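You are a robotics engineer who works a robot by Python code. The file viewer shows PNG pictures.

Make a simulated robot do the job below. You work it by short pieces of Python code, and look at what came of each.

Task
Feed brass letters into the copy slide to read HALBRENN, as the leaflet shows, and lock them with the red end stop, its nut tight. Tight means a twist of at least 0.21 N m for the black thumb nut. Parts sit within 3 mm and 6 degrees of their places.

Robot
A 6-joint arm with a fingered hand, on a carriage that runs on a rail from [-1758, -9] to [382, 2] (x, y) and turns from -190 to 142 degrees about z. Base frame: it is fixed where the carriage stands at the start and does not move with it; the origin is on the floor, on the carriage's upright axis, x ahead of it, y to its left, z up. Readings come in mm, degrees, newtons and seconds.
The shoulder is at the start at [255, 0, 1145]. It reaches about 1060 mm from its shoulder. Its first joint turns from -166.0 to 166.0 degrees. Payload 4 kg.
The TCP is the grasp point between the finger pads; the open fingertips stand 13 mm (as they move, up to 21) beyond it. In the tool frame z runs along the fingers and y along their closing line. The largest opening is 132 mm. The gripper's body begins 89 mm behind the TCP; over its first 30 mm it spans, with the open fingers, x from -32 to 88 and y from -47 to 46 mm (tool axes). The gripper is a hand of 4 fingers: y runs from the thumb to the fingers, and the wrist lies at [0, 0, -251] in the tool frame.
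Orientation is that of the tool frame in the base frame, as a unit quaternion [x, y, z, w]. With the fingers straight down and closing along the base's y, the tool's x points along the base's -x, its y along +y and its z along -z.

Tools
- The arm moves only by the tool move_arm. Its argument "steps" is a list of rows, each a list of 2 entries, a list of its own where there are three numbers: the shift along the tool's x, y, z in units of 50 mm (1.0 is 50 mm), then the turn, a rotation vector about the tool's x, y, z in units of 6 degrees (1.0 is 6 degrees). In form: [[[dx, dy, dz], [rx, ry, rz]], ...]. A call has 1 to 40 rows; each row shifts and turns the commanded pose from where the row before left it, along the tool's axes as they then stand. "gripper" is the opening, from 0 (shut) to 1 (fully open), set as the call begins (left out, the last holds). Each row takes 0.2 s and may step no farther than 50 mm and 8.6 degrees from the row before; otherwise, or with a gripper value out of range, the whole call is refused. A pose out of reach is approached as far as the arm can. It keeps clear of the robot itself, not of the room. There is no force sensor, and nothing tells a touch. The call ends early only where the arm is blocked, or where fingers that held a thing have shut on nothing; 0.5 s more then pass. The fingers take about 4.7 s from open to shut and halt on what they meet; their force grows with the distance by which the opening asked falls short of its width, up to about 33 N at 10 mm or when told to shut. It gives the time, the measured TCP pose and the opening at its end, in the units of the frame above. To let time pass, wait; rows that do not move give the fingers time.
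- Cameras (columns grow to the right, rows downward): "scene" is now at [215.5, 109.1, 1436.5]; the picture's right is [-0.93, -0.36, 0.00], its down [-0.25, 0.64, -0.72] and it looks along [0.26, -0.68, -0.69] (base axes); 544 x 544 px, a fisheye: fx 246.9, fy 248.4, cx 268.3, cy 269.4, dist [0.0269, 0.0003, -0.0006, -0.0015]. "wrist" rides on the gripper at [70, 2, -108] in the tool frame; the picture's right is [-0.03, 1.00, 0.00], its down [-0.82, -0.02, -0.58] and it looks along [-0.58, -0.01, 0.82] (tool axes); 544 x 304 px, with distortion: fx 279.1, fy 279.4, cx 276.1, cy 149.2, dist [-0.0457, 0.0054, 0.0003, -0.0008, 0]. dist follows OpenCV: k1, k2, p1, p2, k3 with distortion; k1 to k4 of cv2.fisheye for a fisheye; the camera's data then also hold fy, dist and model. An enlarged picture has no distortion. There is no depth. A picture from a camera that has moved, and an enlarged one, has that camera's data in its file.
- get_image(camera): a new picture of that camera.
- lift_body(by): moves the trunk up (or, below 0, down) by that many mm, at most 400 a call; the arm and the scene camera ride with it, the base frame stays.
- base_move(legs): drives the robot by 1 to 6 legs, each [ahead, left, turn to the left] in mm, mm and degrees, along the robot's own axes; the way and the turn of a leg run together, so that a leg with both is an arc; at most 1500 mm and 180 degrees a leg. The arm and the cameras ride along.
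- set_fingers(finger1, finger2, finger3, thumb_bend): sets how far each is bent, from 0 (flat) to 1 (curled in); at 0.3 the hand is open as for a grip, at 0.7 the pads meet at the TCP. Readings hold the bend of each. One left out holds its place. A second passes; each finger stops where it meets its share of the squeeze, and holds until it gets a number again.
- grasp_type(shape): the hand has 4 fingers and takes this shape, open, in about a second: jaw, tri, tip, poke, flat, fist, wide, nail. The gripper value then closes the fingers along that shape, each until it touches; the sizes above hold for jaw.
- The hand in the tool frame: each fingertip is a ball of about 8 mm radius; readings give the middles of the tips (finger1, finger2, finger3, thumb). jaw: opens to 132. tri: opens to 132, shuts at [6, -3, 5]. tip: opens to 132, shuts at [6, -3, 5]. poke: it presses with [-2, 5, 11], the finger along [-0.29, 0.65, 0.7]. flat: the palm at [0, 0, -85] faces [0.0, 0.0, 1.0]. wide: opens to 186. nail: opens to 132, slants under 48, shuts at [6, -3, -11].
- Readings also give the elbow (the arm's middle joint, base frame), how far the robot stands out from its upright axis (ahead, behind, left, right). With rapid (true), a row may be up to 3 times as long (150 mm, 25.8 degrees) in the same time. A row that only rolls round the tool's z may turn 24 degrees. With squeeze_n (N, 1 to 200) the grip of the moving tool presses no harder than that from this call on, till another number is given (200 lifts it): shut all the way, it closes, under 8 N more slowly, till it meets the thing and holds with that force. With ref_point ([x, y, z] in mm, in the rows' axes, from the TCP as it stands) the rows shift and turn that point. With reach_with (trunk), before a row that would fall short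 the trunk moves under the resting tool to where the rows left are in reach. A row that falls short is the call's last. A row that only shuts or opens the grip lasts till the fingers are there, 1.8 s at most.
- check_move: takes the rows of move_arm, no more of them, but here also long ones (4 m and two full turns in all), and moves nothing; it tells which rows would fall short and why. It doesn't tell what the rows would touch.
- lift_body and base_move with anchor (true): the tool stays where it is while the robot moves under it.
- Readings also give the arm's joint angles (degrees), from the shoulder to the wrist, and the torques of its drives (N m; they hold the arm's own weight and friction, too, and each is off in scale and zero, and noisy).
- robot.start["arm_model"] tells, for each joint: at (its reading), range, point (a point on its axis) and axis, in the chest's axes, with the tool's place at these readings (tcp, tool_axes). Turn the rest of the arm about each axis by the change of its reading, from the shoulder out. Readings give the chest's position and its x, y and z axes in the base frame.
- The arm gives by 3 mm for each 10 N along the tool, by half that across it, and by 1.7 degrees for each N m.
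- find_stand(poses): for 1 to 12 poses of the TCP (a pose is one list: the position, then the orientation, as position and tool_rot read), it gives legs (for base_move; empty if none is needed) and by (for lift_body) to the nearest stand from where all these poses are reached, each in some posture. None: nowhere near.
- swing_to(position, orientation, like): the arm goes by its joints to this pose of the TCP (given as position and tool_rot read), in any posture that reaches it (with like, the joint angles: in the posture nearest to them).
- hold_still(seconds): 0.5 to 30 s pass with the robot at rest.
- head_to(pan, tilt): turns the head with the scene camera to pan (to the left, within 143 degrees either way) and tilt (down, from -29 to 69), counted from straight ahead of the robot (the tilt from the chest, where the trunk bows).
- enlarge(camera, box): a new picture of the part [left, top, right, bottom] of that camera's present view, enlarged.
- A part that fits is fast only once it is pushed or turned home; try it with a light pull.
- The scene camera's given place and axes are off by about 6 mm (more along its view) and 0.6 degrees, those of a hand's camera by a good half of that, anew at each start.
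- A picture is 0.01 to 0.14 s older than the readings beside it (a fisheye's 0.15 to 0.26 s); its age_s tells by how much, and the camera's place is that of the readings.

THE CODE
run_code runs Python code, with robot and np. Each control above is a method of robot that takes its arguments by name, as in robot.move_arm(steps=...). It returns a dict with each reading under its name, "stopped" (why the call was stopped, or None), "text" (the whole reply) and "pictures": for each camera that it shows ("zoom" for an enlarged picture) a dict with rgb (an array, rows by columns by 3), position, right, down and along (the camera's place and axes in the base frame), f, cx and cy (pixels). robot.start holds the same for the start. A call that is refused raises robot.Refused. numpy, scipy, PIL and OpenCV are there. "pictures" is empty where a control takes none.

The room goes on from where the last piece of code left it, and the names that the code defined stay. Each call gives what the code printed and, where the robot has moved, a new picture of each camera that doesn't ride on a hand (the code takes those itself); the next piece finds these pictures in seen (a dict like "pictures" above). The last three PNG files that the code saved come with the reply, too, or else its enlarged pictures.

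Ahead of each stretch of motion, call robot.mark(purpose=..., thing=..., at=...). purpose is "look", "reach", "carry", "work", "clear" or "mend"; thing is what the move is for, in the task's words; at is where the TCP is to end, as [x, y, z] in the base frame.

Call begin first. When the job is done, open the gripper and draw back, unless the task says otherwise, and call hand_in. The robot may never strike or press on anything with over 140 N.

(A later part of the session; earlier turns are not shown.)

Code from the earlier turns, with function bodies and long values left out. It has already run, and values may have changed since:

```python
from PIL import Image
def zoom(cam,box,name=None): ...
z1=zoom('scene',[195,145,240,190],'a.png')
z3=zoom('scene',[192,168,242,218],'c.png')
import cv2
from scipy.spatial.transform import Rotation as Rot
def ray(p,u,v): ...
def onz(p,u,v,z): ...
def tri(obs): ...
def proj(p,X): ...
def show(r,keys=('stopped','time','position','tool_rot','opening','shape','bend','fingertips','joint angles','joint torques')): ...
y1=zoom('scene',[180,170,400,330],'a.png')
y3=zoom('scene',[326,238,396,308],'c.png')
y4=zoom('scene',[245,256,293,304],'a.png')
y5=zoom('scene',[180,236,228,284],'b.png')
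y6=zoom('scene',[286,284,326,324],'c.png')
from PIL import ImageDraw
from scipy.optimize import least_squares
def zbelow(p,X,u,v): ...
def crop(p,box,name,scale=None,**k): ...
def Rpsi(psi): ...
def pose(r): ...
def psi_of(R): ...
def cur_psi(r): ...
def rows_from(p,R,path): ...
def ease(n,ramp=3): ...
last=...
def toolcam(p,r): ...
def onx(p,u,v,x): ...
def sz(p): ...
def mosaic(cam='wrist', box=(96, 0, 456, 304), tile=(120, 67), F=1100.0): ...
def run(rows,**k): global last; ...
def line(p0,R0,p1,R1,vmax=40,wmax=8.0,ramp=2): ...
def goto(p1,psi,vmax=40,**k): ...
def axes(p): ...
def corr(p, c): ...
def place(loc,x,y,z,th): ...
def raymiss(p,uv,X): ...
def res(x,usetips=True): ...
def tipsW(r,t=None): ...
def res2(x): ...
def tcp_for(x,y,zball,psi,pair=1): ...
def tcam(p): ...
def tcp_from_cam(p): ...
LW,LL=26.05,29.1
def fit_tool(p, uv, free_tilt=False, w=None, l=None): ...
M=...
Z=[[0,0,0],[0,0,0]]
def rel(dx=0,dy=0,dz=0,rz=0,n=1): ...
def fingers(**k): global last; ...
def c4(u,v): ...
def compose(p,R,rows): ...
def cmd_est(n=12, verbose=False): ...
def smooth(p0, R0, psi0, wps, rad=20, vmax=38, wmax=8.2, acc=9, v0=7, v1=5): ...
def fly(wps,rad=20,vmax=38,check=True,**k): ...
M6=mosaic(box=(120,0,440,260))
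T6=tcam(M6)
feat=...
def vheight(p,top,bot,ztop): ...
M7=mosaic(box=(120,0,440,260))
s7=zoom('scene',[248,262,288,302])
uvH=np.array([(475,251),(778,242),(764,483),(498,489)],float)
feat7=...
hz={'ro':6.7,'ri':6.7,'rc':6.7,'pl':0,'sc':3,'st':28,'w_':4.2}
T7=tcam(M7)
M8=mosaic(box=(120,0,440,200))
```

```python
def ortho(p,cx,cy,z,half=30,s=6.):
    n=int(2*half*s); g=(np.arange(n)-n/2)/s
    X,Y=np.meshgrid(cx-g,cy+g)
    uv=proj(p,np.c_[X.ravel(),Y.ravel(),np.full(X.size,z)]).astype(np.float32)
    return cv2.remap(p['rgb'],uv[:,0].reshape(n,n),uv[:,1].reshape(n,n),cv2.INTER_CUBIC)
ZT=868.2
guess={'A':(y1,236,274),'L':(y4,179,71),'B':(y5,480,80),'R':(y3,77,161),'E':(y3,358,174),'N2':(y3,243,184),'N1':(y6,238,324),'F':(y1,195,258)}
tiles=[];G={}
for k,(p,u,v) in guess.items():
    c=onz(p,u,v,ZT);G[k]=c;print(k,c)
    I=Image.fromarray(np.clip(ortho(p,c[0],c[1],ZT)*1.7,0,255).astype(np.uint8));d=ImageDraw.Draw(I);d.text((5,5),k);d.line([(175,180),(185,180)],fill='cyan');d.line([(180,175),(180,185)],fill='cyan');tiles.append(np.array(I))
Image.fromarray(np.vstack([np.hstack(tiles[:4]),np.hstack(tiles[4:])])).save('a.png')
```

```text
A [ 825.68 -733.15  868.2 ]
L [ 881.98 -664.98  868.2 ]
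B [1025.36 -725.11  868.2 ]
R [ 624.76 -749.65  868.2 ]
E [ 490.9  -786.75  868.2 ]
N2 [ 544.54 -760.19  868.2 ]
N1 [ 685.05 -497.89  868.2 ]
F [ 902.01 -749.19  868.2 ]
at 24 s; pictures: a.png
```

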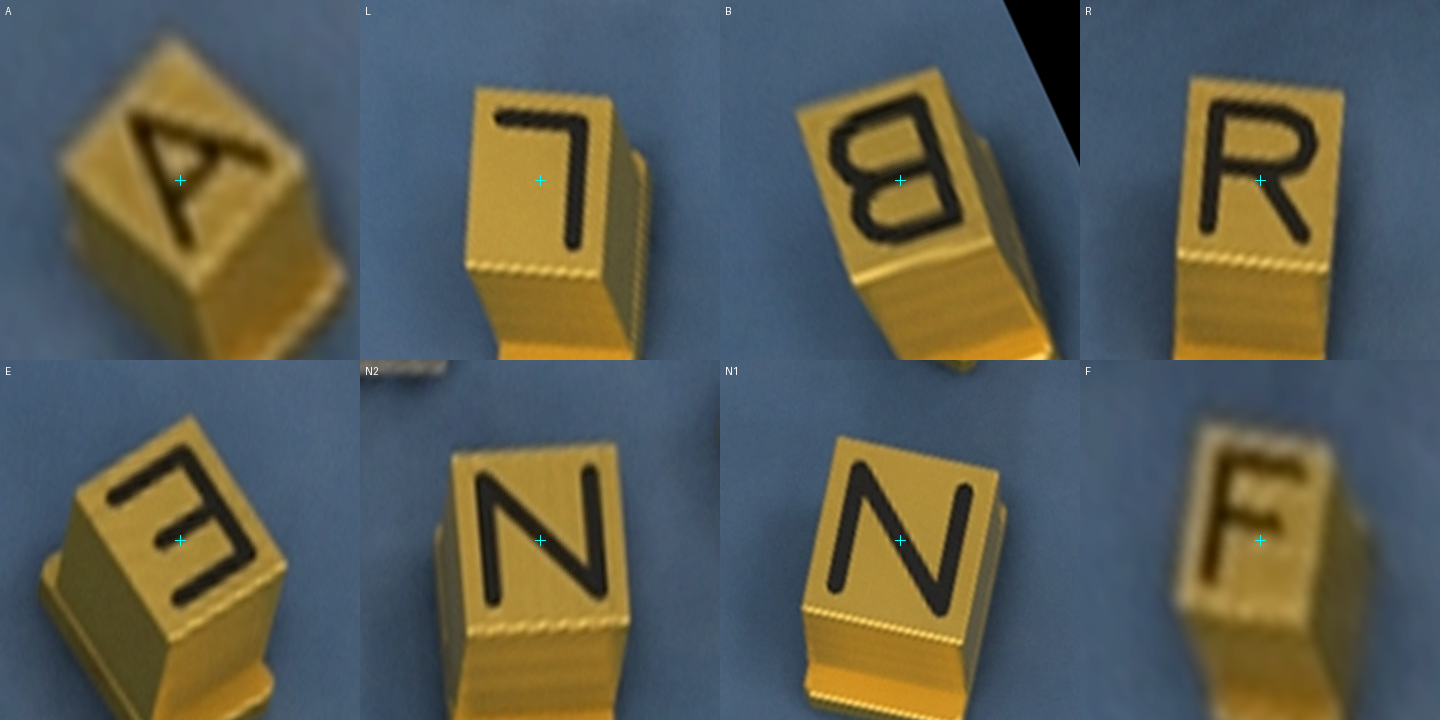

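```python
cor={'A':[(58,163),(172,35),(308,163),(195,283)],'L':[(240,277),(106,267),(116,87),(251,98)],'B':[(273,240),(133,282),(76,109),(217,67)],'R':[(112,75),(264,91),(247,269),(97,253)],'E':[(287,205),(171,281),(76,130),(191,54)],'N2':[(92,94),(257,82),(269,261),(107,272)],'N1':[(118,75),(279,110),(243,283),(83,247)]}
LET={}
for k,c in cor.items():
    c=np.array(c,float);Q=np.c_[G[k][0]-(c[:,0]-180)/6,G[k][1]+(c[:,1]-180)/6]
    left=(Q[0]-Q[1]+Q[3]-Q[2])/2; dn=(Q[3]-Q[0]+Q[2]-Q[1])/2
    v=left/np.linalg.norm(left)+np.array([dn[1],-dn[0]])/np.linalg.norm(dn)
    LET[k]=dict(c=Q.mean(0),th=np.degrees(np.arctan2(v[1],v[0])),w=np.linalg.norm(left),l=np.linalg.norm(dn));print(k,LET[k])
TLc=tri([(y1,196,52),(z1,146,22)]);BLc=tri([(y1,168,236),(z3,87,330)])
print(TLc,BLc,onz(y1,168,236,857),onz(y1,408,291,857),onz(y3,217,138,857),onz(y1,468,90,TLc[0][2]))
```

```text
A {'c': array([ 825.14, -736.31]), 'th': np.float64(47.63931928089514), 'w': np.float64(28.016983936335617), 'l': np.float64(30.735543123737248)}
L {'c': array([ 882.27, -664.61]), 'th': np.float64(176.09420001745048), 'w': np.float64(22.484871457147477), 'l': np.float64(29.967806800706025)}
B {'c': array([1026.24, -726.03]), 'th': np.float64(-162.63519609371494), 'w': np.float64(24.4405457749571), 'l': np.float64(30.332074149688868)}
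R {'c': array([ 624.76, -750.98]), 'th': np.float64(-5.592442576714212), 'w': np.float64(25.307552671529173), 'l': np.float64(29.786275736020162)}
E {'c': array([ 490.69, -788.84]), 'th': np.float64(-147.17170851449023), 'w': np.float64(23.04358792472309), 'l': np.float64(29.777531611751982)}
N2 {'c': array([ 544.33, -760.65]), 'th': np.float64(4.1742063768859134), 'w': np.float64(27.317322546529176), 'l': np.float64(29.834962711557115)}
N1 {'c': array([ 684.92, -498.1 ]), 'th': np.float64(-12.050522971724083), 'w': np.float64(27.396522488163427), 'l': np.float64(29.352503205765018)}
(array([ 972.47, -959.36, 1117.34]), [3.4, 3.4]) (array([ 971.99, -805.81,  860.28]), [4.2, 4.2]) [ 973.79 -803.68  857.  ] [ 559.92 -797.04  857.  ] [ 558.08 -804.51  857.  ] [ 557.19 -940.82 1117.34]
at 24 s; pictures: none, as the robot has not moved
```

```python
def est_pose(M=None):
    p,R=pose(last)
    if M is not None:
        q,Q=tcp_from_cam(M); p=(p+q)/2; R=Rot.concatenate([R,Q]).mean()
    return p,R
def fly(wps,rad=20,vmax=38,pre=(),**k):
    p,R=est_pose(robot.get_image(camera='wrist')['pictures']['wrist']); ps=psi_of(R); ps+=360*round((cur_psi(last)-ps)/360)
    wps=[[a if a is not None else b for a,b in zip(w,(p[0],p[1],p[2],ps))] for w in wps]
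    rows=rows_from(p,R,smooth(p,R,ps,wps,rad=rad,vmax=vmax))
    assert len(rows)+len(pre)<=40,len(rows)
    t=robot.check_move(steps=rows)['text']
    assert t.startswith('every row'),t
    print('rows',len(rows),'goal',np.round(wps[-1],1))
    return run(list(pre)+rows,**k)
def look(box=(150,0,410,200),gain=1.4,scale=1):
    global M
    M=mosaic(box=box); crop(M,sz(M),'a.png',scale=scale,gain=gain,grid=100); print('cam tcp',tcp_from_cam(M)[0]); return M
def to_letter(k,th=None,zt=916):
    L=LET[k]; th=L['th'] if th is None else th
    t=tcp_for(*L['c'],864.5,th)
    robot.mark(purpose='clear',thing='brass letter in the copy slide',at=[float(x) for x in last['position']])
    run([Z],gripper=42/132)
    robot.mark(purpose='reach',thing='brass letter '+k[0],at=[float(x) for x in t])
    fly([(None,None,zt,None),(t[0],t[1],zt,th),(t[0],t[1],892,th)],rad=[18,12])
    look()
to_letter('A')
```

```text
t 25.2 stop None pos [829.9, -571.3, 878.6] psi 0.57 tilt [ 0.23 -0.11] open 40.2
  tips [[18.5, 23.5, 3.9], [-17.8, 33.1, 4.8], [-18.1, -33.9, 4.9], [18.1, -24.4, 4.4]] tq [0.06, -22.28, 0.41, -4.51, 0.05, -0.25, 0.04] j [-0.4, 38.2, 0.0, 116.6, 0.6, 25.0, 38.8]
rows 12 goal [ 813.  -749.6  892.    47.6]
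t 28.0 stop None pos [812.5, -749.6, 890.9] psi 47.18 tilt [-0.3   0.12] open 40.9
  tips [[18.3, 29.0, 4.2], [-18.3, 29.1, 4.4], [-16.9, -28.7, 4.4], [18.2, -28.4, 5.9]] tq [-0.94, -27.85, 0.08, -7.11, 0.19, -0.11, 0.01] j [11.1, 49.1, 0.0, 88.3, -0.5, 42.9, -18.6]
cam tcp [ 811.01 -748.56  891.13]
at 28 s; pictures: scene, a.png
```

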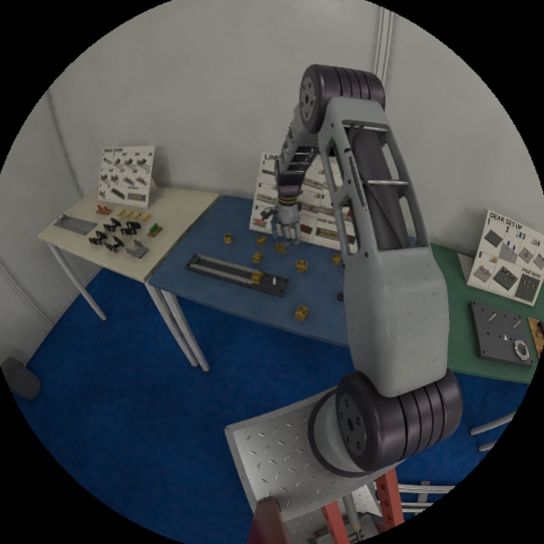

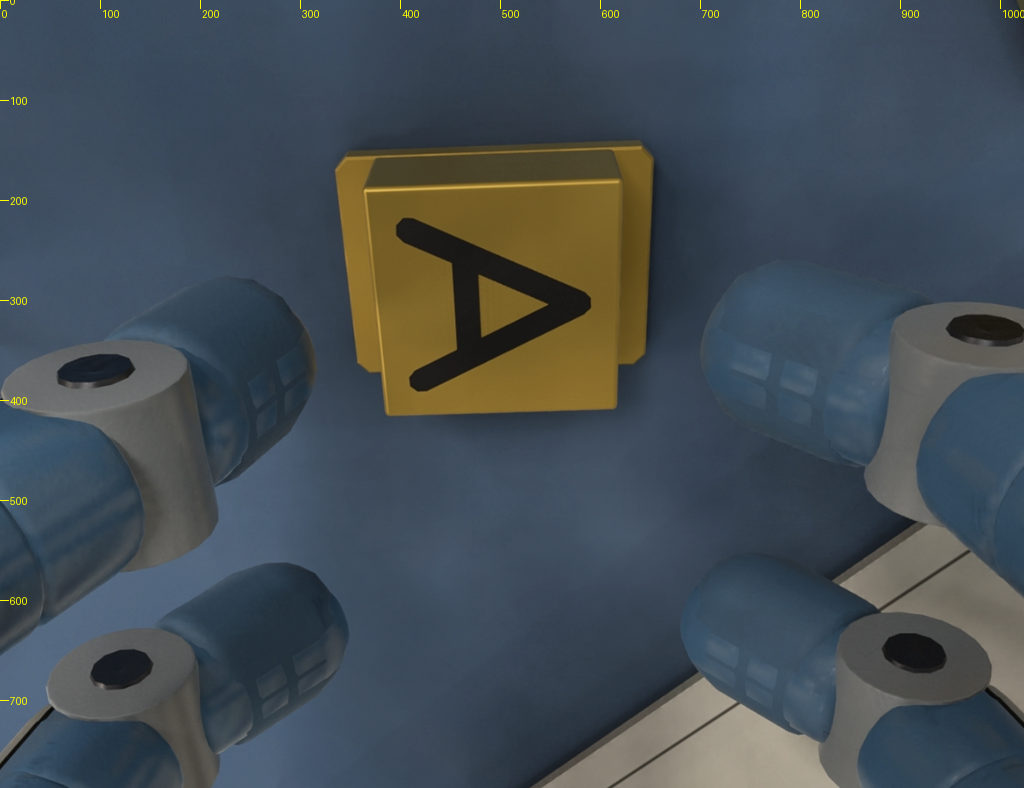

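```python
def fitL(uv,p=None,tilt=False):
    T=tcam(p or M); uv=np.array(uv,float)
    def r_(x):
        a,b=x[4]/2,LL/2; loc=np.array([(a,-b,0),(a,b,0),(-a,b,0),(-a,-b,0)])
        R=Rot.from_rotvec(np.radians([x[5],x[6],x[3]]))
        return np.r_[raymiss(T,uv,R.apply(loc)+x[:3]),np.array(x[5:7])*(1e-3 if tilt else 10)]
    g=least_squares(r_,[18,0,3,0,26,0,0]); print('x,y,z,yaw,w,tilts',g.x,'rms',round(float(np.std(g.fun)),3)); return g.x
g=fitL([(364,189),(622,179),(617,409),(386,416)])
p,R=est_pose(M);print(p+R.apply(g[:3]))
fitL([(476,248),(777,239),(763,478),(499,484)],M6)
s=zoom('scene',[245,256,293,304]); crop(s,sz(s),'b.png',scale=1.6,gain=1.7)
```

```text
x,y,z,yaw,w,tilts [17.23 -1.45 22.28 -0.54 28.14 -0.   -0.  ] rms 0.062
[ 822.23 -735.4   868.68]
x,y,z,yaw,w,tilts [18.1  -0.11  1.52  0.   26.25  0.   -0.  ] rms 0.025
at 28 s; pictures: b.png
```

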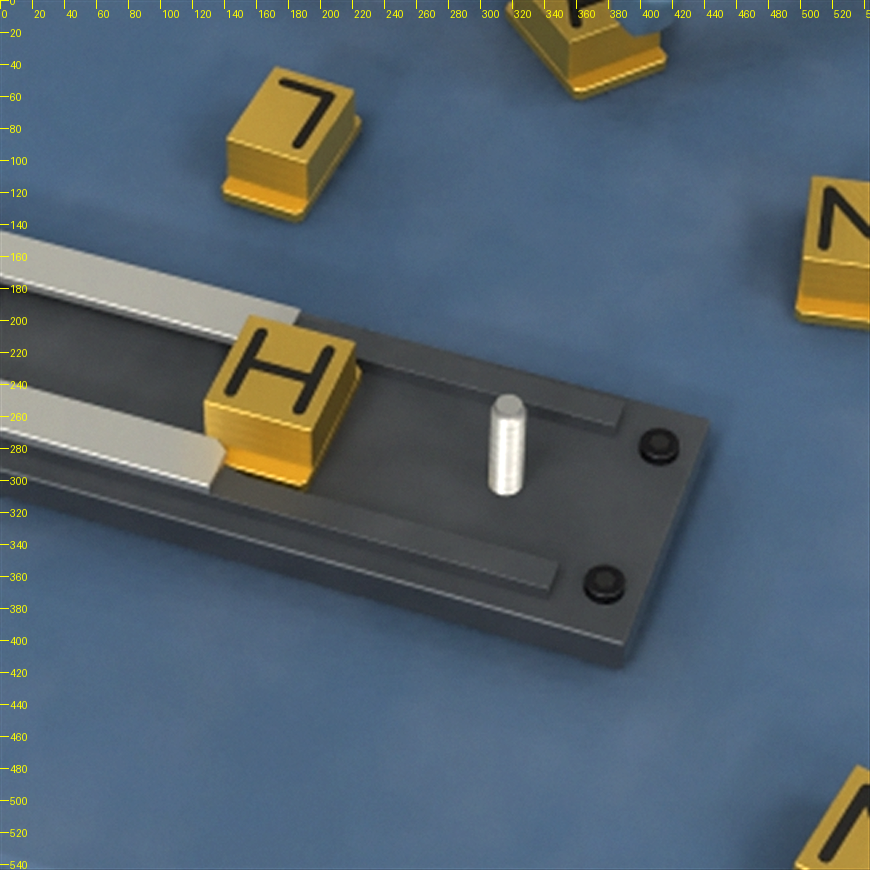

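```python
def descend(g,ztop=2.2,xg=18.0):
    yaw=g[3]; dx=g[0]-xg*np.cos(np.radians(yaw)); dy=g[1]-xg*np.sin(np.radians(yaw)); dz=g[2]-ztop
    path=[(np.array([dx*a,dy*a,dz*b]),Rot.from_rotvec([0,0,np.radians(yaw)*a])) for a,b in[(0.7,0.2),(1,0.55),(1,0.85),(1,1)]]
    print('descend',np.round([dx,dy,dz,yaw],2))
    return run(rows_from(np.zeros(3),Rot.identity(),path))
descend(g)
Mb=mosaic(box=(150,0,410,200)); crop(Mb,sz(Mb),'b.png',scale=1,gain=1.4,grid=100)
fingers(finger1=0.7,thumb_bend=0.7)
look()
```

```text
descend [-0.77 -1.28 20.08 -0.54]
t 29.1 stop None pos [812.2, -750.1, 870.4] psi 47.80 tilt [-0.47 -0.08] open 40.9
  tips [[18.3, 29.0, 4.2], [-18.3, 29.1, 4.4], [-16.9, -28.7, 4.4], [18.2, -28.4, 5.9]] tq [-0.07, -28.81, 0.26, -7.32, 0.2, 0.06, -0.14] j [11.2, 50.9, 0.0, 88.4, -0.5, 41.0, -19.1]
t 30.4 stop None pos [811.4, -749.7, 872.2] open 26.0 bend [0.54, 0.57, 0.57, 0.7] 
  tips [[18.7, 31.9, 10.1], [-18.3, 29.1, 4.4], [-16.9, -28.7, 4.4], [19.4, -8.9, 5.1]] tq [-0.25, -27.23, 0.67, -6.53, 0.24, -0.34, -0.04]
cam tcp [ 810.86 -748.66  872.26]
at 30 s; pictures: scene, b.png, a.png
```

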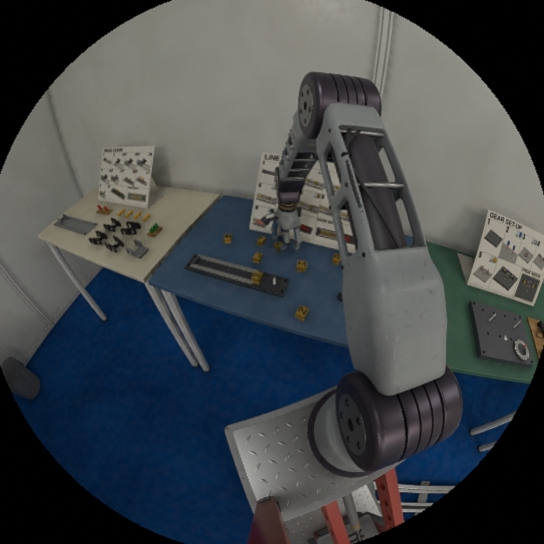

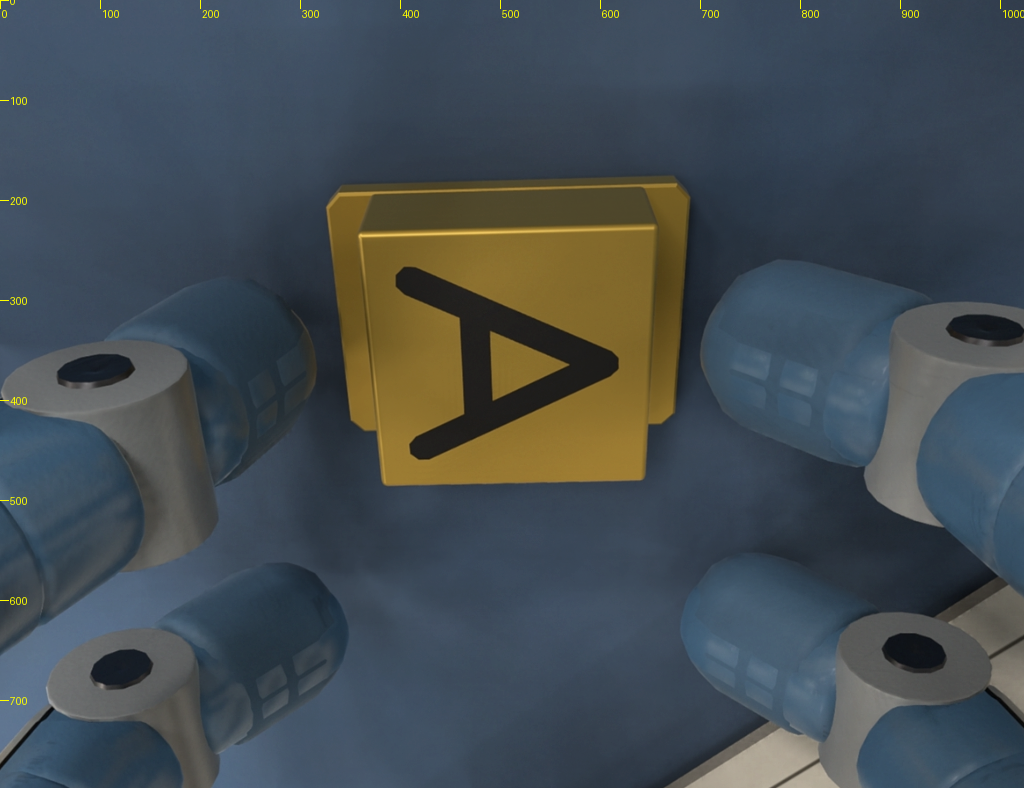

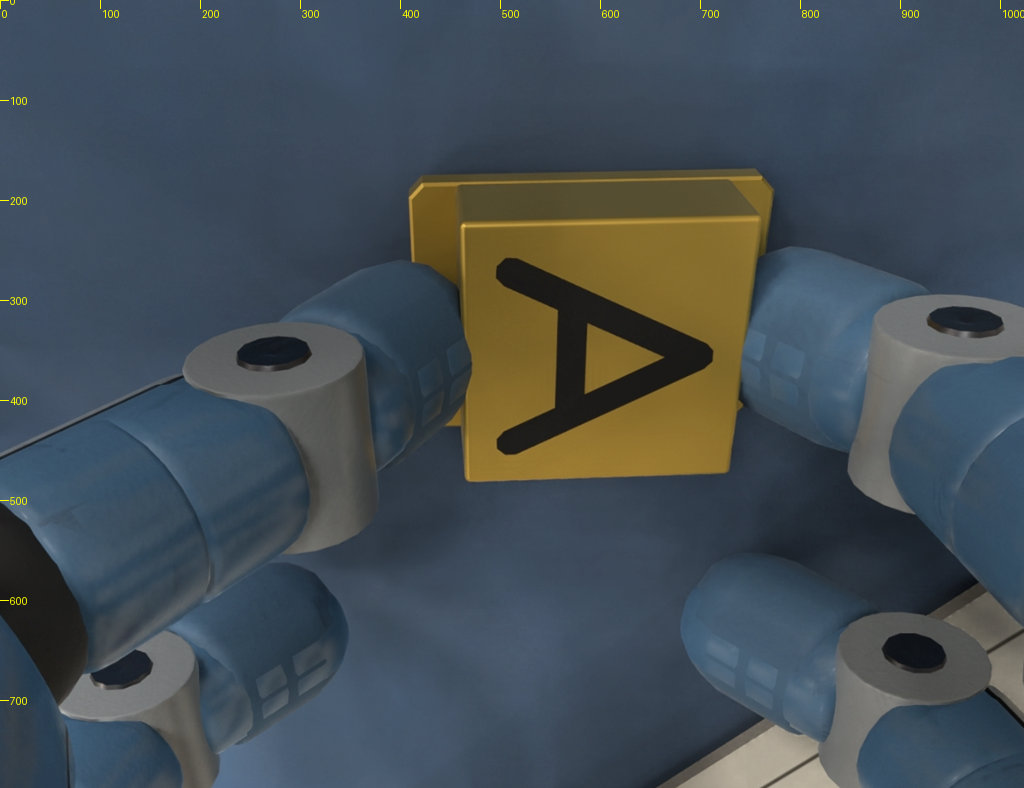

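```python
fitL([(358,234),(657,225),(646,480),(382,486)],Mb)
fitL([(461,224),(760,215),(729,473),(466,482)],tilt=True)
robot.mark(purpose='mend',thing='brass letter A',at=[812,-750,870.5])
fingers(finger1=0.63,thumb_bend=0.62)
look()
```

```text
x,y,z,yaw,w,tilts [18.36 -0.06  2.19 -0.18 28.01 -0.   -0.  ] rms 0.083
x,y,z,yaw,w,tilts [19.07  9.63  2.01  1.26 27.78  3.97 -2.21] rms 0.048
t 31.7 stop None pos [811.9, -750.5, 871.6] open 28.9 bend [0.61, 0.57, 0.57, 0.61] 
  tips [[18.1, 21.7, 7.6], [-18.3, 29.1, 4.4], [-16.9, -28.7, 4.4], [19.2, -23.4, 5.4]] tq [-0.51, -28.97, 0.36, -7.01, 0.09, 0.02, -0.05]
cam tcp [ 812.08 -749.36  871.04]
at 32 s; pictures: scene, a.png
```

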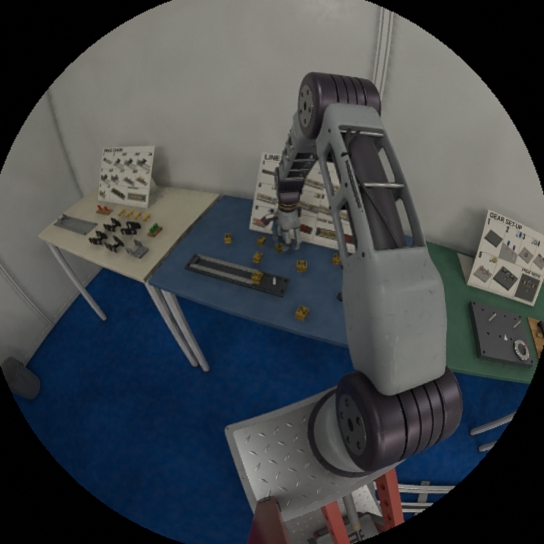

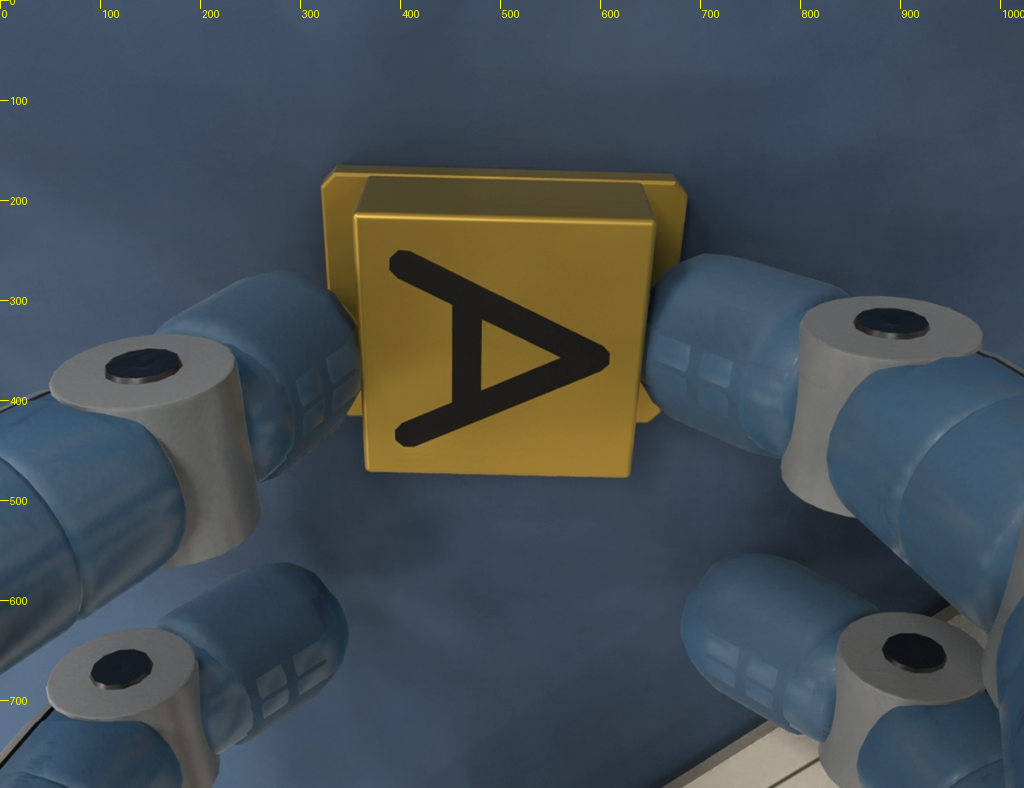

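```python
g=fitL([(353,214),(656,221),(630,478),(366,472)])
run([Z],gripper=42/132)
look()
```

```text
x,y,z,yaw,w,tilts [19.52 -1.01  2.06  2.84 28.12 -0.   -0.  ] rms 0.034
t 32.4 stop None pos [811.8, -750.4, 871.7] psi 47.80 tilt [-0.41  0.07] open 32.2
  tips [[18.8, 21.9, 7.7], [-17.7, 30.0, 5.6], [-17.9, -30.7, 4.5], [19.0, -24.6, 6.1]] tq [-0.12, -28.58, 0.19, -7.5, 0.17, -0.16, -0.12] j [11.2, 50.8, 0.0, 88.4, -0.5, 41.0, -19.1]
cam tcp [ 811.89 -749.25  871.13]
at 33 s; pictures: scene, a.png
```

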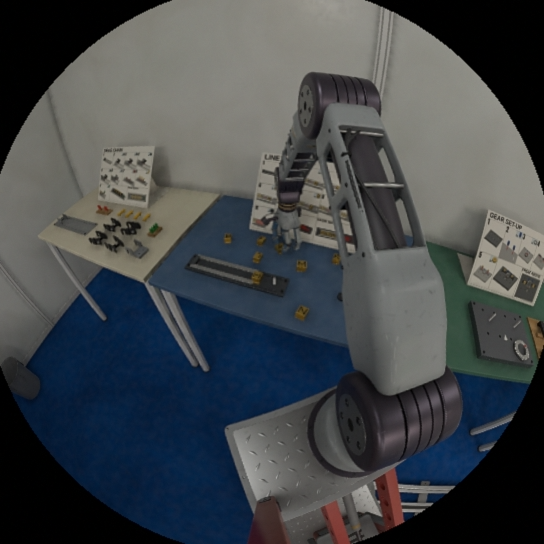

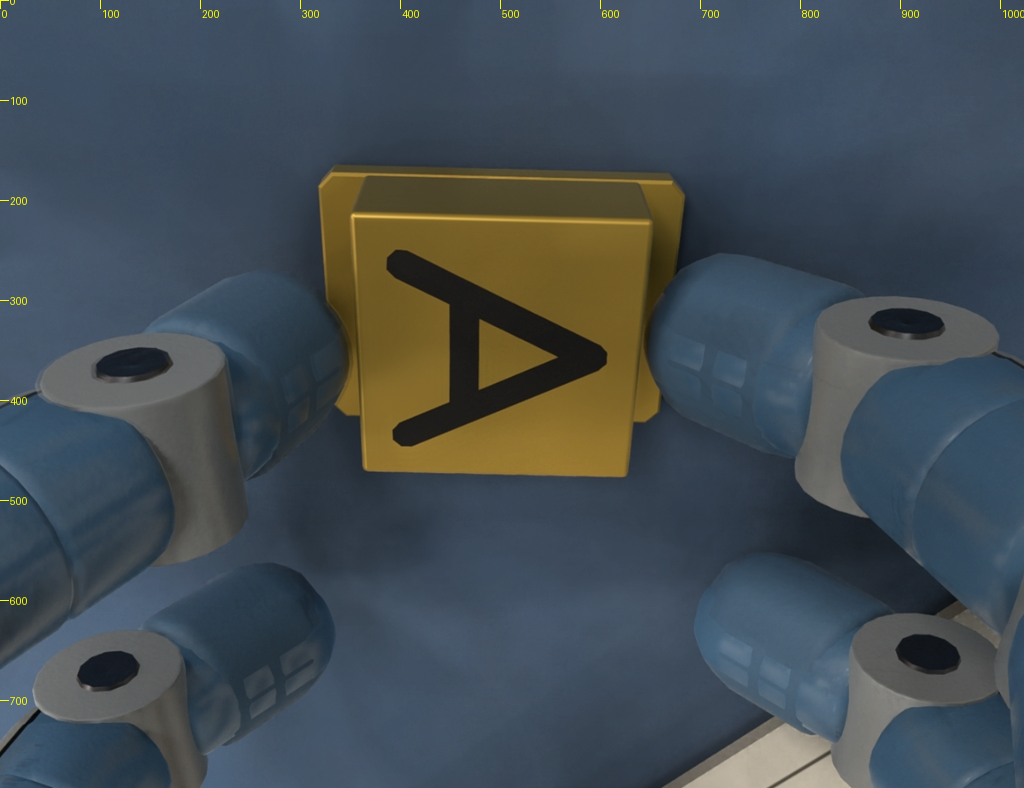

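```python
run([Z]+rel(1.5,-1.6,0,2.84,n=2),gripper=48/132); print(last['shape'],last['bend'])
look()
```

```text
t 33.5 stop None pos [810.0, -747.2, 870.4] psi 45.18 tilt [-0.45  0.19] open 49.4
  tips [[17.8, 32.0, 5.4], [-17.8, 32.4, 4.9], [-18.3, -33.2, 5.4], [19.2, -31.5, 5.4]] tq [-0.12, -28.83, 0.73, -7.67, 0.19, -0.06, -0.05] j [11.2, 50.7, 0.0, 89.0, -0.5, 40.6, -16.6]
tip [0.55, 0.55, 0.55, 0.55]
cam tcp [ 809.99 -746.09  870.25]
at 34 s; pictures: scene, a.png
```

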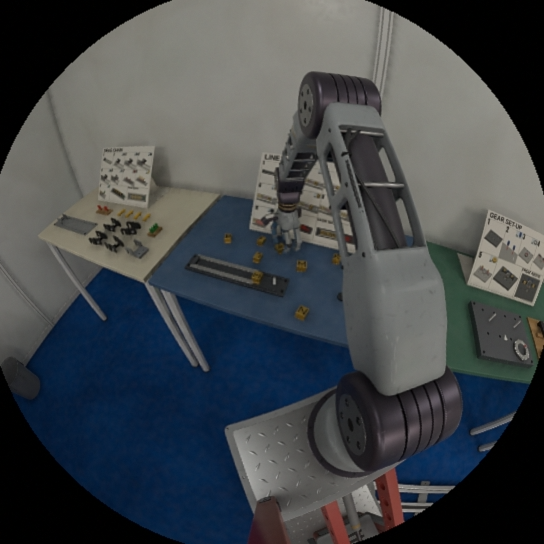

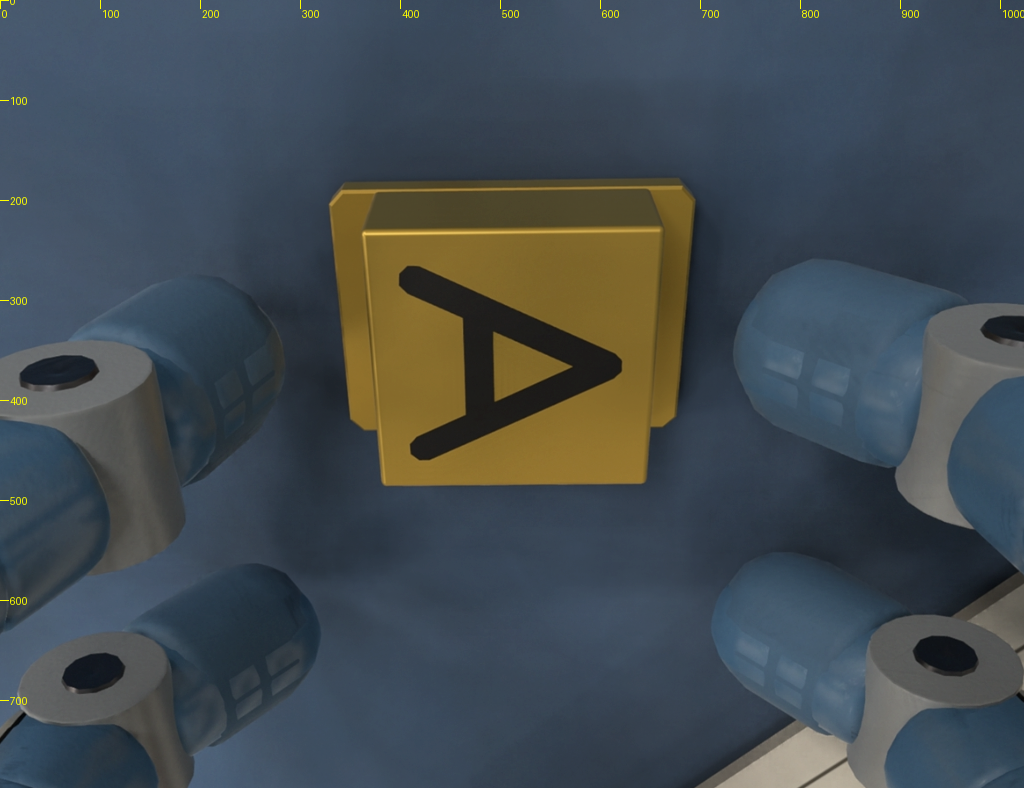

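```python
g=fitL([(362,231),(663,226),(647,484),(382,486)])
fingers(finger1=0.68,thumb_bend=0.635)
look()
```

```text
x,y,z,yaw,w,tilts [18.52  0.22  1.62  0.69 28.2  -0.   -0.  ] rms 0.084
t 34.8 stop None pos [811.1, -747.7, 870.5] open 27.5 bend [0.6, 0.55, 0.55, 0.64] 
  tips [[18.3, 23.2, 6.4], [-18.2, 32.4, 5.5], [-18.8, -33.0, 4.9], [18.7, -19.0, 5.2]] tq [-0.31, -28.88, 0.32, -7.63, 0.33, 0.07, -0.15]
cam tcp [ 809.95 -746.35  870.75]
at 35 s; pictures: scene, a.png
```

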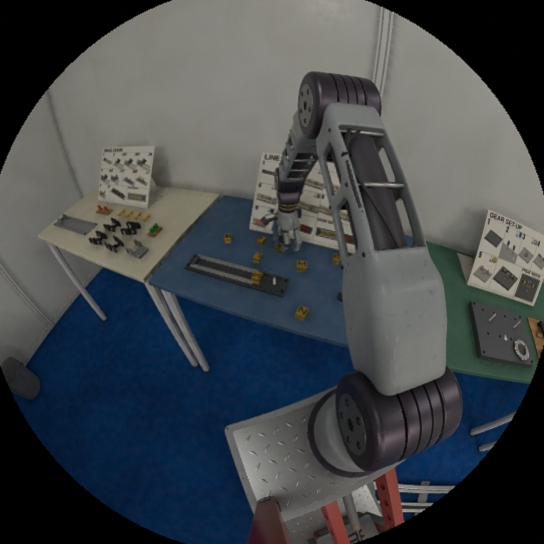

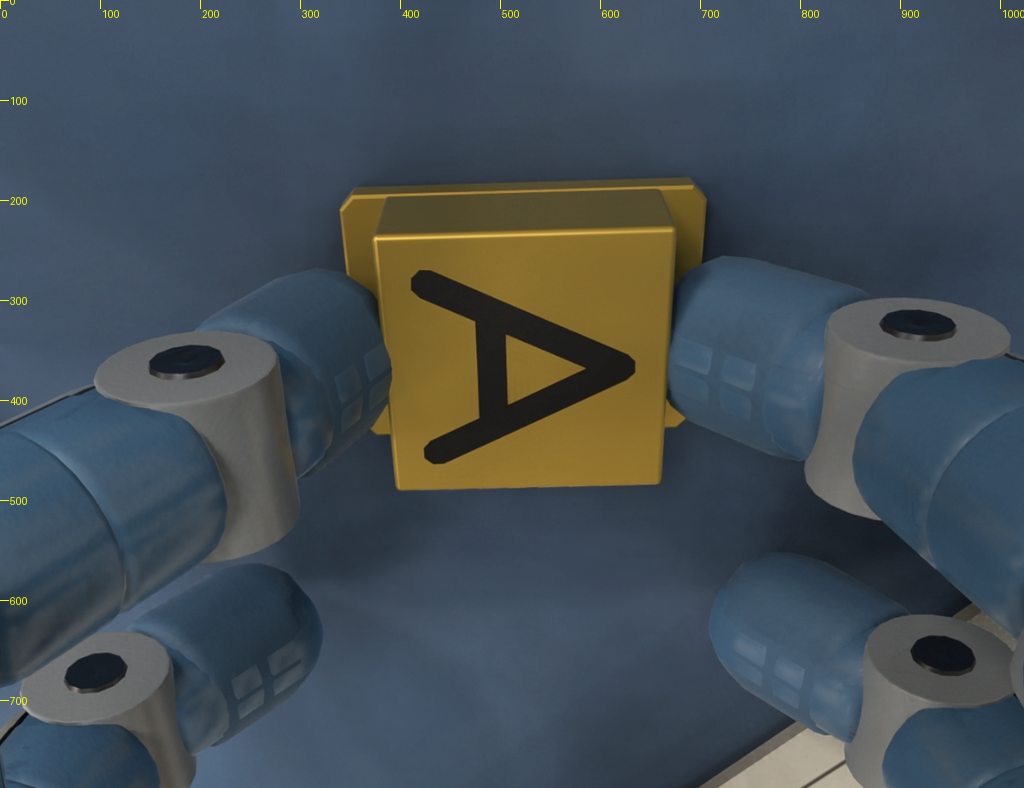

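```python
g=fitL([(373,236),(676,226),(660,484),(396,491)])
fitL([(373,236),(676,226),(660,484),(396,491)],tilt=True)
AX=-570.6; PS=0.45
def to_bay(g,name,xc=815.5,zh=888,zt=922):
    ps=PS+g[3]; off=Rpsi(ps).apply([g[0],g[1],0]); t=np.array([xc,AX,0])-off
    robot.mark(purpose='carry',thing='brass letter '+name,at=[float(t[0]),float(t[1]),878.5])
    fly([(None,None,zt,None),(t[0],t[1],zt,ps),(t[0],t[1],zh,ps)],rad=[22,10])
    look(box=(120,0,440,240))
to_bay(g,'A')
```

```text
x,y,z,yaw,w,tilts [18.34  1.51  1.32 -0.19 28.23  0.   -0.  ] rms 0.033
x,y,z,yaw,w,tilts [18.38  1.52  1.31 -0.12 27.99  0.27 -1.13] rms 0.019
rows 12 goal [ 797.2 -569.2  888.     0.3]
t 37.7 stop None pos [799.4, -569.8, 888.0] psi -0.00 tilt [0.34 0.11] open 27.4
  tips [[17.8, 21.6, 7.2], [-18.2, 32.4, 5.5], [-18.8, -33.0, 4.9], [18.6, -20.8, 3.7]] tq [-0.08, -22.88, 0.3, -5.51, 0.29, -0.26, -0.07] j [2.5, 35.7, 0.0, 120.3, 1.0, 23.9, 36.2]
cam tcp [ 798.69 -568.48  886.97]
at 38 s; pictures: scene, a.png
```

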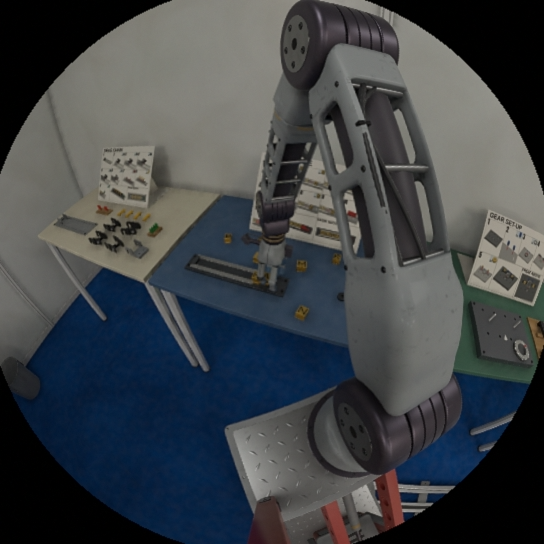

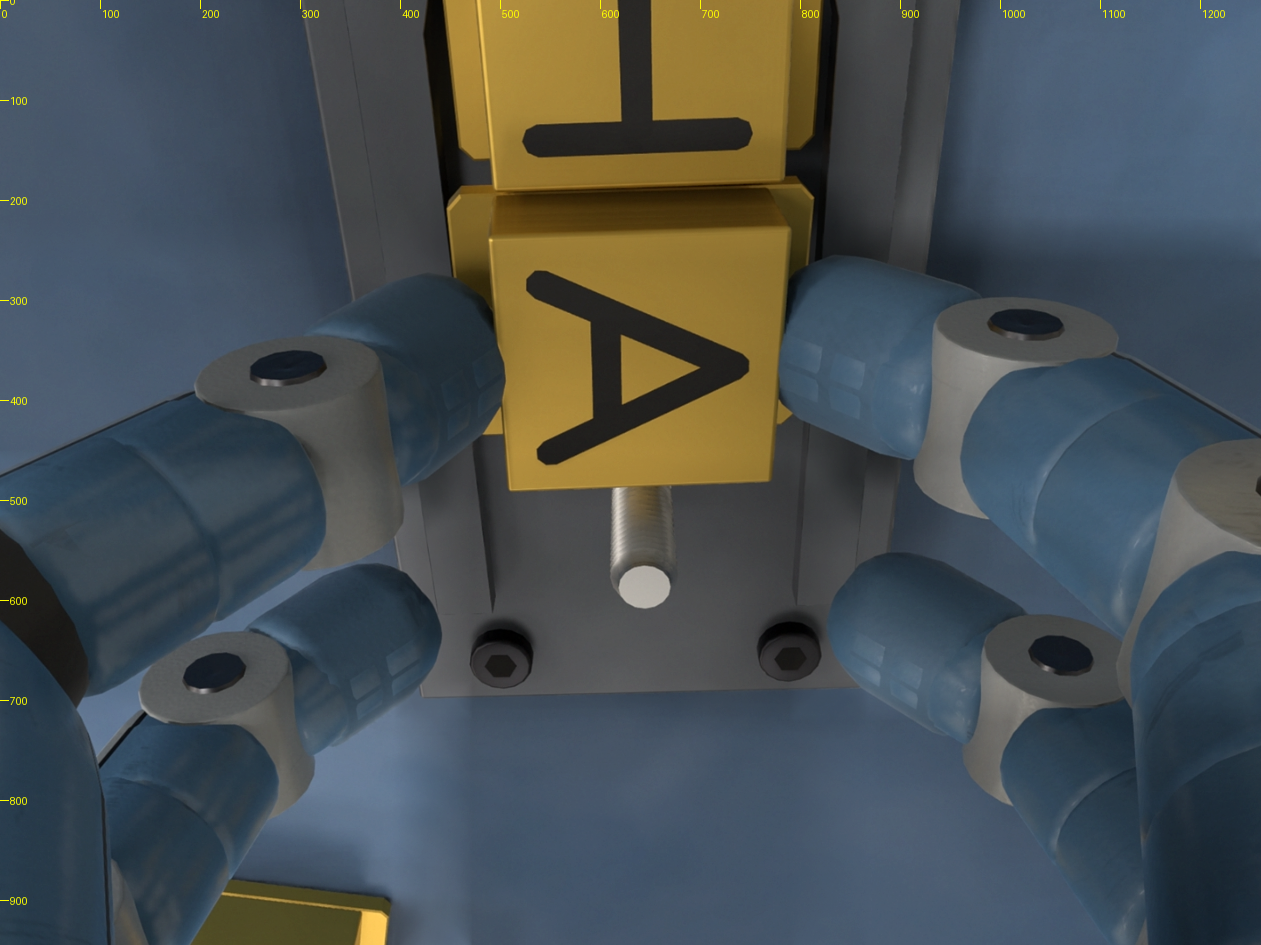

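```python
uvA=[(489,236),(791,226),(771,481),(509,491)]
g=fitL(uvA); fitL(uvA,tilt=True)
# slide model in tool-like axes (x along the slide, y toward finger1, z down); origin: axis at the rails' mouth, on the floor
P7={k:onz(T7,*uv,16.5-hz[k[:2]]) for k,uv in feat7.items()}
o7=(P7['ro_f']+P7['ro_b'])/2; e7=(P7['pl_f']+P7['pl_b'])/2; a7=np.arctan2(*(o7-e7)[1::-1]); o7[2]=16.5
SM={k:Rot.from_rotvec([0,0,-a7]).apply(v-o7) for k,v in P7.items()}
print({k:np.round(v,2).tolist() for k,v in SM.items()})
def fitS(f,prev=None,p=None):
    T=tcam(p or M); ks=list(f)
    def r_(x):
        R=Rot.from_rotvec(np.radians([0,0,x[3]]))
        o=raymiss(T,np.array([f[k] for k in ks],float),R.apply(np.array([SM[k] for k in ks]))+x[:3])
        if prev: o+=raymiss(T,np.array(prev,float),R.apply(np.array([[x[4],x[5]-LL/2,-15.7],[x[4],x[5]+LL/2,-15.7]]))+x[:3])+[x[5]*0.4]
        return np.array(o)
    s=least_squares(r_,[55,0,25,0,-20,0]); print('slide mouth x,y,floor z,yaw,prev x,y',s.x,'rms',round(float(np.std(s.fun)),3)); return s.x
sl=fitS({'sc_f':(501,666),'sc_b':(790,658),'stud':(644.5,587),'pl_f':(422,698)},prev=[(495,191),(785,181)])
print('fl',onz(tcam(M),447,205,g[2]+12.3),onz(tcam(M),814,195,g[2]+12.3),onz(tcam(M),497,196,g[2]+12.3),onz(tcam(M),772,188,g[2]+12.3))
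```

```text
x,y,z,yaw,w,tilts [18.19  1.05  1.9   0.09 28.19  0.    0.  ] rms 0.154
x,y,z,yaw,w,tilts [18.28  1.14  1.69  0.75 28.15  3.11  0.1 ] rms 0.019
{'ro_f': [0.09, -29.06, -6.7], 'ri_f': [-0.0, -18.02, -6.7], 'rc_f': [3.52, -15.1, -6.7], 'rc_b': [3.47, 14.99, -6.7], 'ri_b': [-0.08, 17.92, -6.7], 'ro_b': [-0.09, 29.06, -6.7], 'pl_f': [-99.4, -34.74, 0.0], 'pl_b': [-99.73, 34.74, -0.0], 'sc_f': [-91.05, -21.61, -3.0], 'sc_b': [-91.17, 21.24, -3.0], 'stud': [-59.88, -0.15, -28.0], 'w_f': [-6.33, -21.36, -4.2], 'w_b': [-6.32, 21.4, -4.2]}
slide mouth x,y,floor z,yaw,prev x,y [ 53.69   0.93  25.11  -0.45 -19.22   0.31] rms 0.066
fl [ 31.77 -18.94  14.2 ] [31.77 19.86 14.2 ] [ 32.56 -13.56  14.2 ] [32.61 15.39 14.2 ]
at 38 s; pictures: none, as the robot has not moved
```

```python
run(rel(-1.2,0.75,3.0,-1.1)+rel(0,0,3.5)+rel(0,0,2.0))
look(box=(120,0,440,240))
```

```text
t 38.7 stop None pos [798.0, -572.1, 881.8] psi 0.92 tilt [0.57 0.  ] open 27.9
  tips [[17.8, 21.6, 7.2], [-18.2, 32.4, 5.5], [-18.8, -33.0, 4.9], [18.3, -21.1, 7.1]] tq [-0.47, -21.12, 0.16, -5.03, 0.25, 0.11, -0.1] j [2.7, 36.5, 0.0, 120.2, 0.9, 23.0, 35.0]
cam tcp [ 796.9  -571.29  881.09]
at 39 s; pictures: scene, a.png
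```

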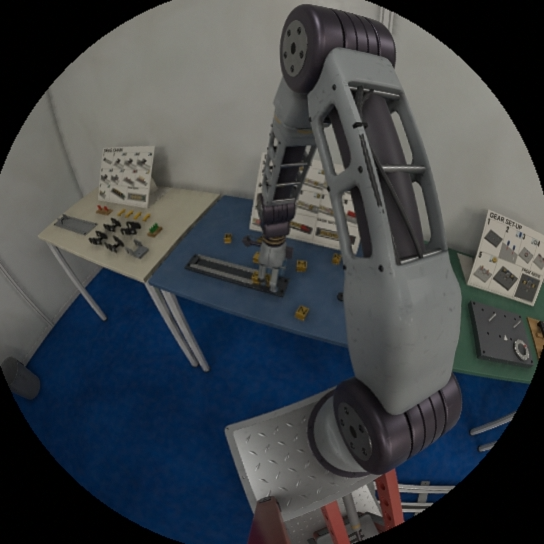

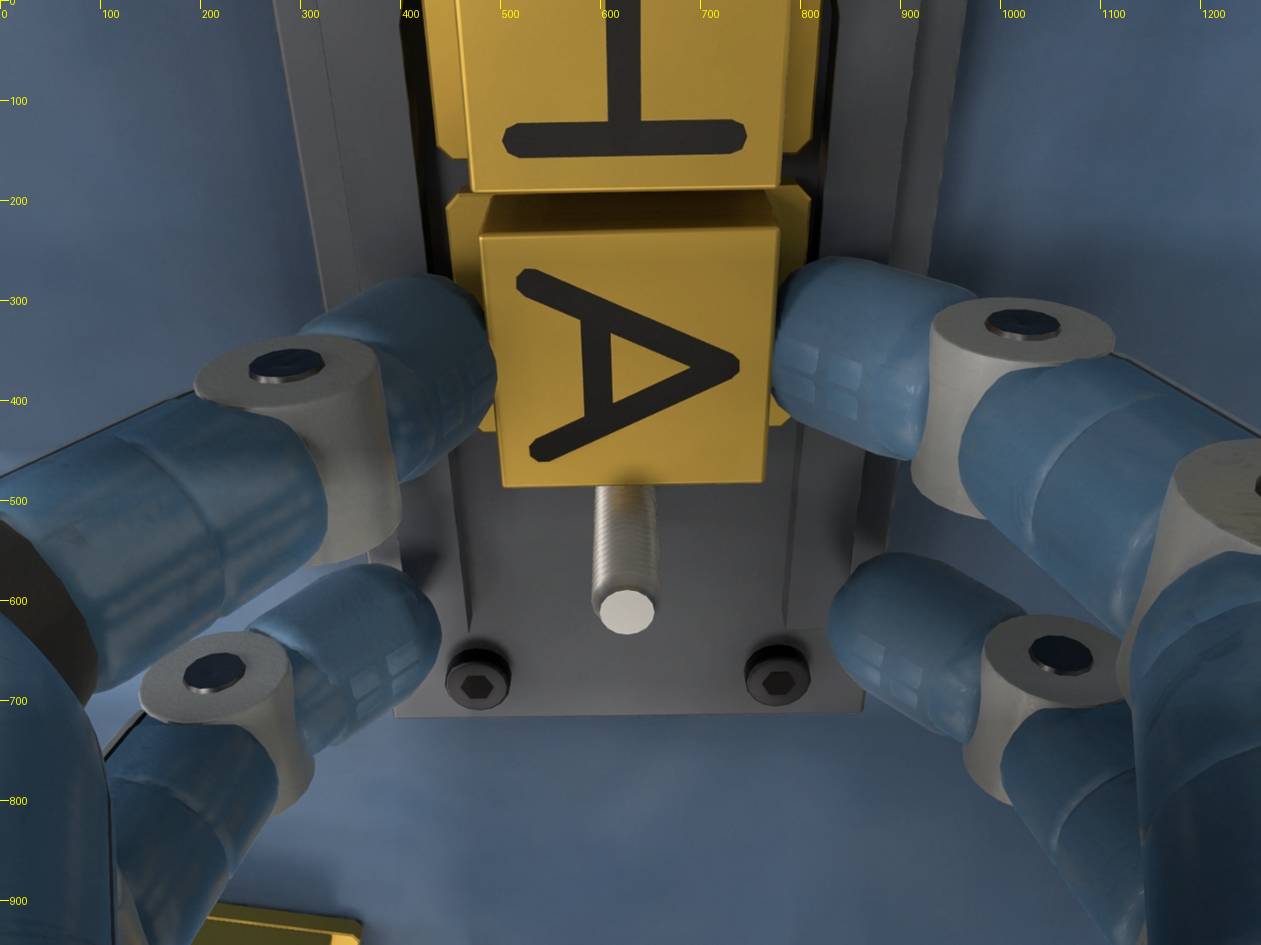

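```python
uvA=[(479,235),(780,225),(764,482),(503,488)]
g=fitL(uvA); fitL(uvA,tilt=True)
sl=fitS({'sc_f':(477,687),'sc_b':(778,683),'stud':(627,612),'pl_f':(395,717),'pl_b':(863,712)},prev=[(472,193),(780,186)])
T=tcam(M)
for z in (1.5,2.5,3.5): print(z,np.linalg.norm(onz(T,472,193,z)-onz(T,780,186,z)),np.linalg.norm(onz(T,479,235,z)-onz(T,780,225,z)))
s=zoom('scene',[248,262,288,302]); crop(s,sz(s),'b.png',scale=1.8,gain=1.9)
```

```text
x,y,z,yaw,w,tilts [18.12  0.19  2.37 -0.   28.29  0.    0.  ] rms 0.049
x,y,z,yaw,w,tilts [18.11  0.2   2.37  0.09 28.32  0.45  0.16] rms 0.043
slide mouth x,y,floor z,yaw,prev x,y [ 55.22  -0.13  18.3    0.54 -19.19   0.28] rms 0.068
1.5 28.92302101621489 28.866887171017655
2.5 29.195881223771757 29.13921781104965
3.5 29.468741431328624 29.411548451081636
at 39 s; pictures: b.png
```

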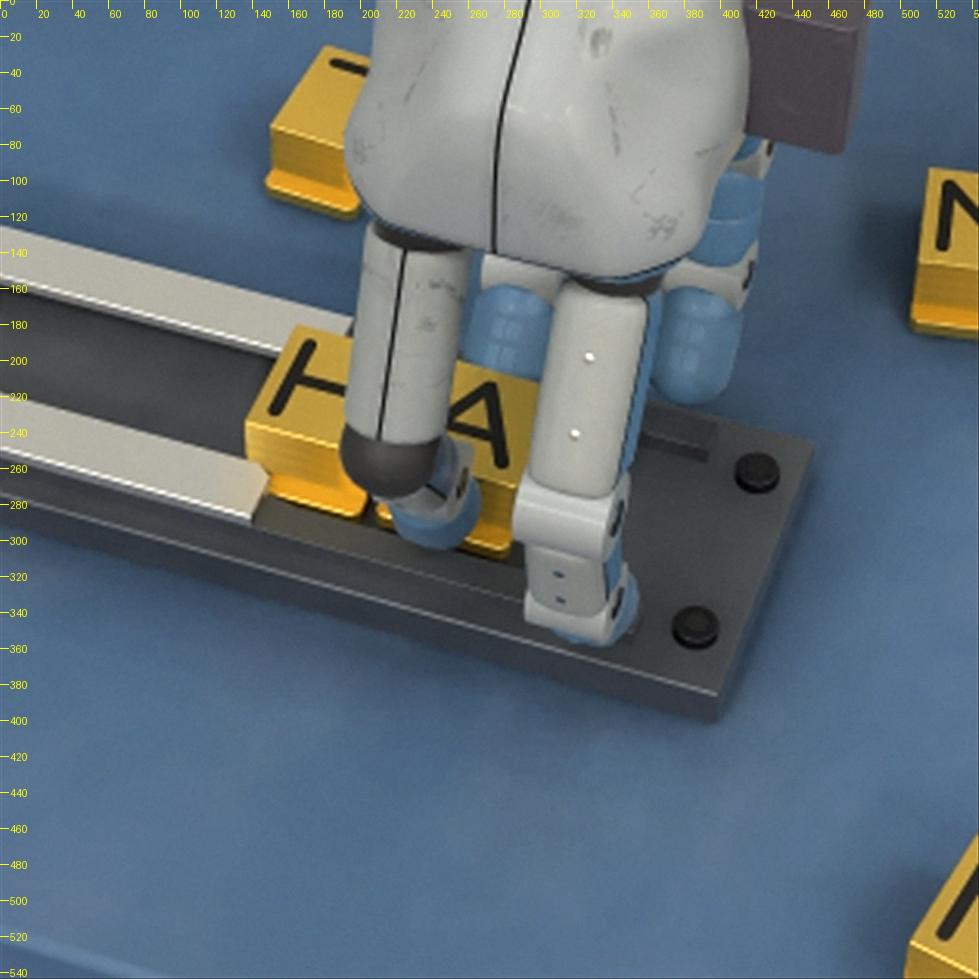

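```python
def slide(name,dx,dy=0,dz=0,rz=0):
    p=np.array(last['position'])
    robot.mark(purpose='work',thing='brass letter '+name,at=[float(p[0]+dx),float(p[1]),float(p[2])])
    s=np.diff(np.r_[0,ease(max(3,int(np.ceil(dx/6.5))+1),2)])
    return run(sum([rel(dx*a,dy*a,dz*a,rz*a) for a in s],[]))
slide('A',31.5,-0.3,0,0.3)
look(box=(120,0,440,200))
```

```text
t 40.4 stop None pos [827.5, -570.6, 880.9] psi 0.92 tilt [0.57 0.  ] open 27.0
  tips [[17.8, 21.6, 7.2], [-18.2, 32.4, 5.5], [-18.8, -33.0, 4.9], [16.1, -19.8, 7.2]] tq [-1.91, -20.73, 0.36, -5.93, 0.53, -0.64, -0.16] j [-0.2, 37.7, 0.0, 117.2, 0.8, 24.8, 38.1]
cam tcp [ 826.51 -569.99  880.17]
at 40 s; pictures: scene, a.png
```

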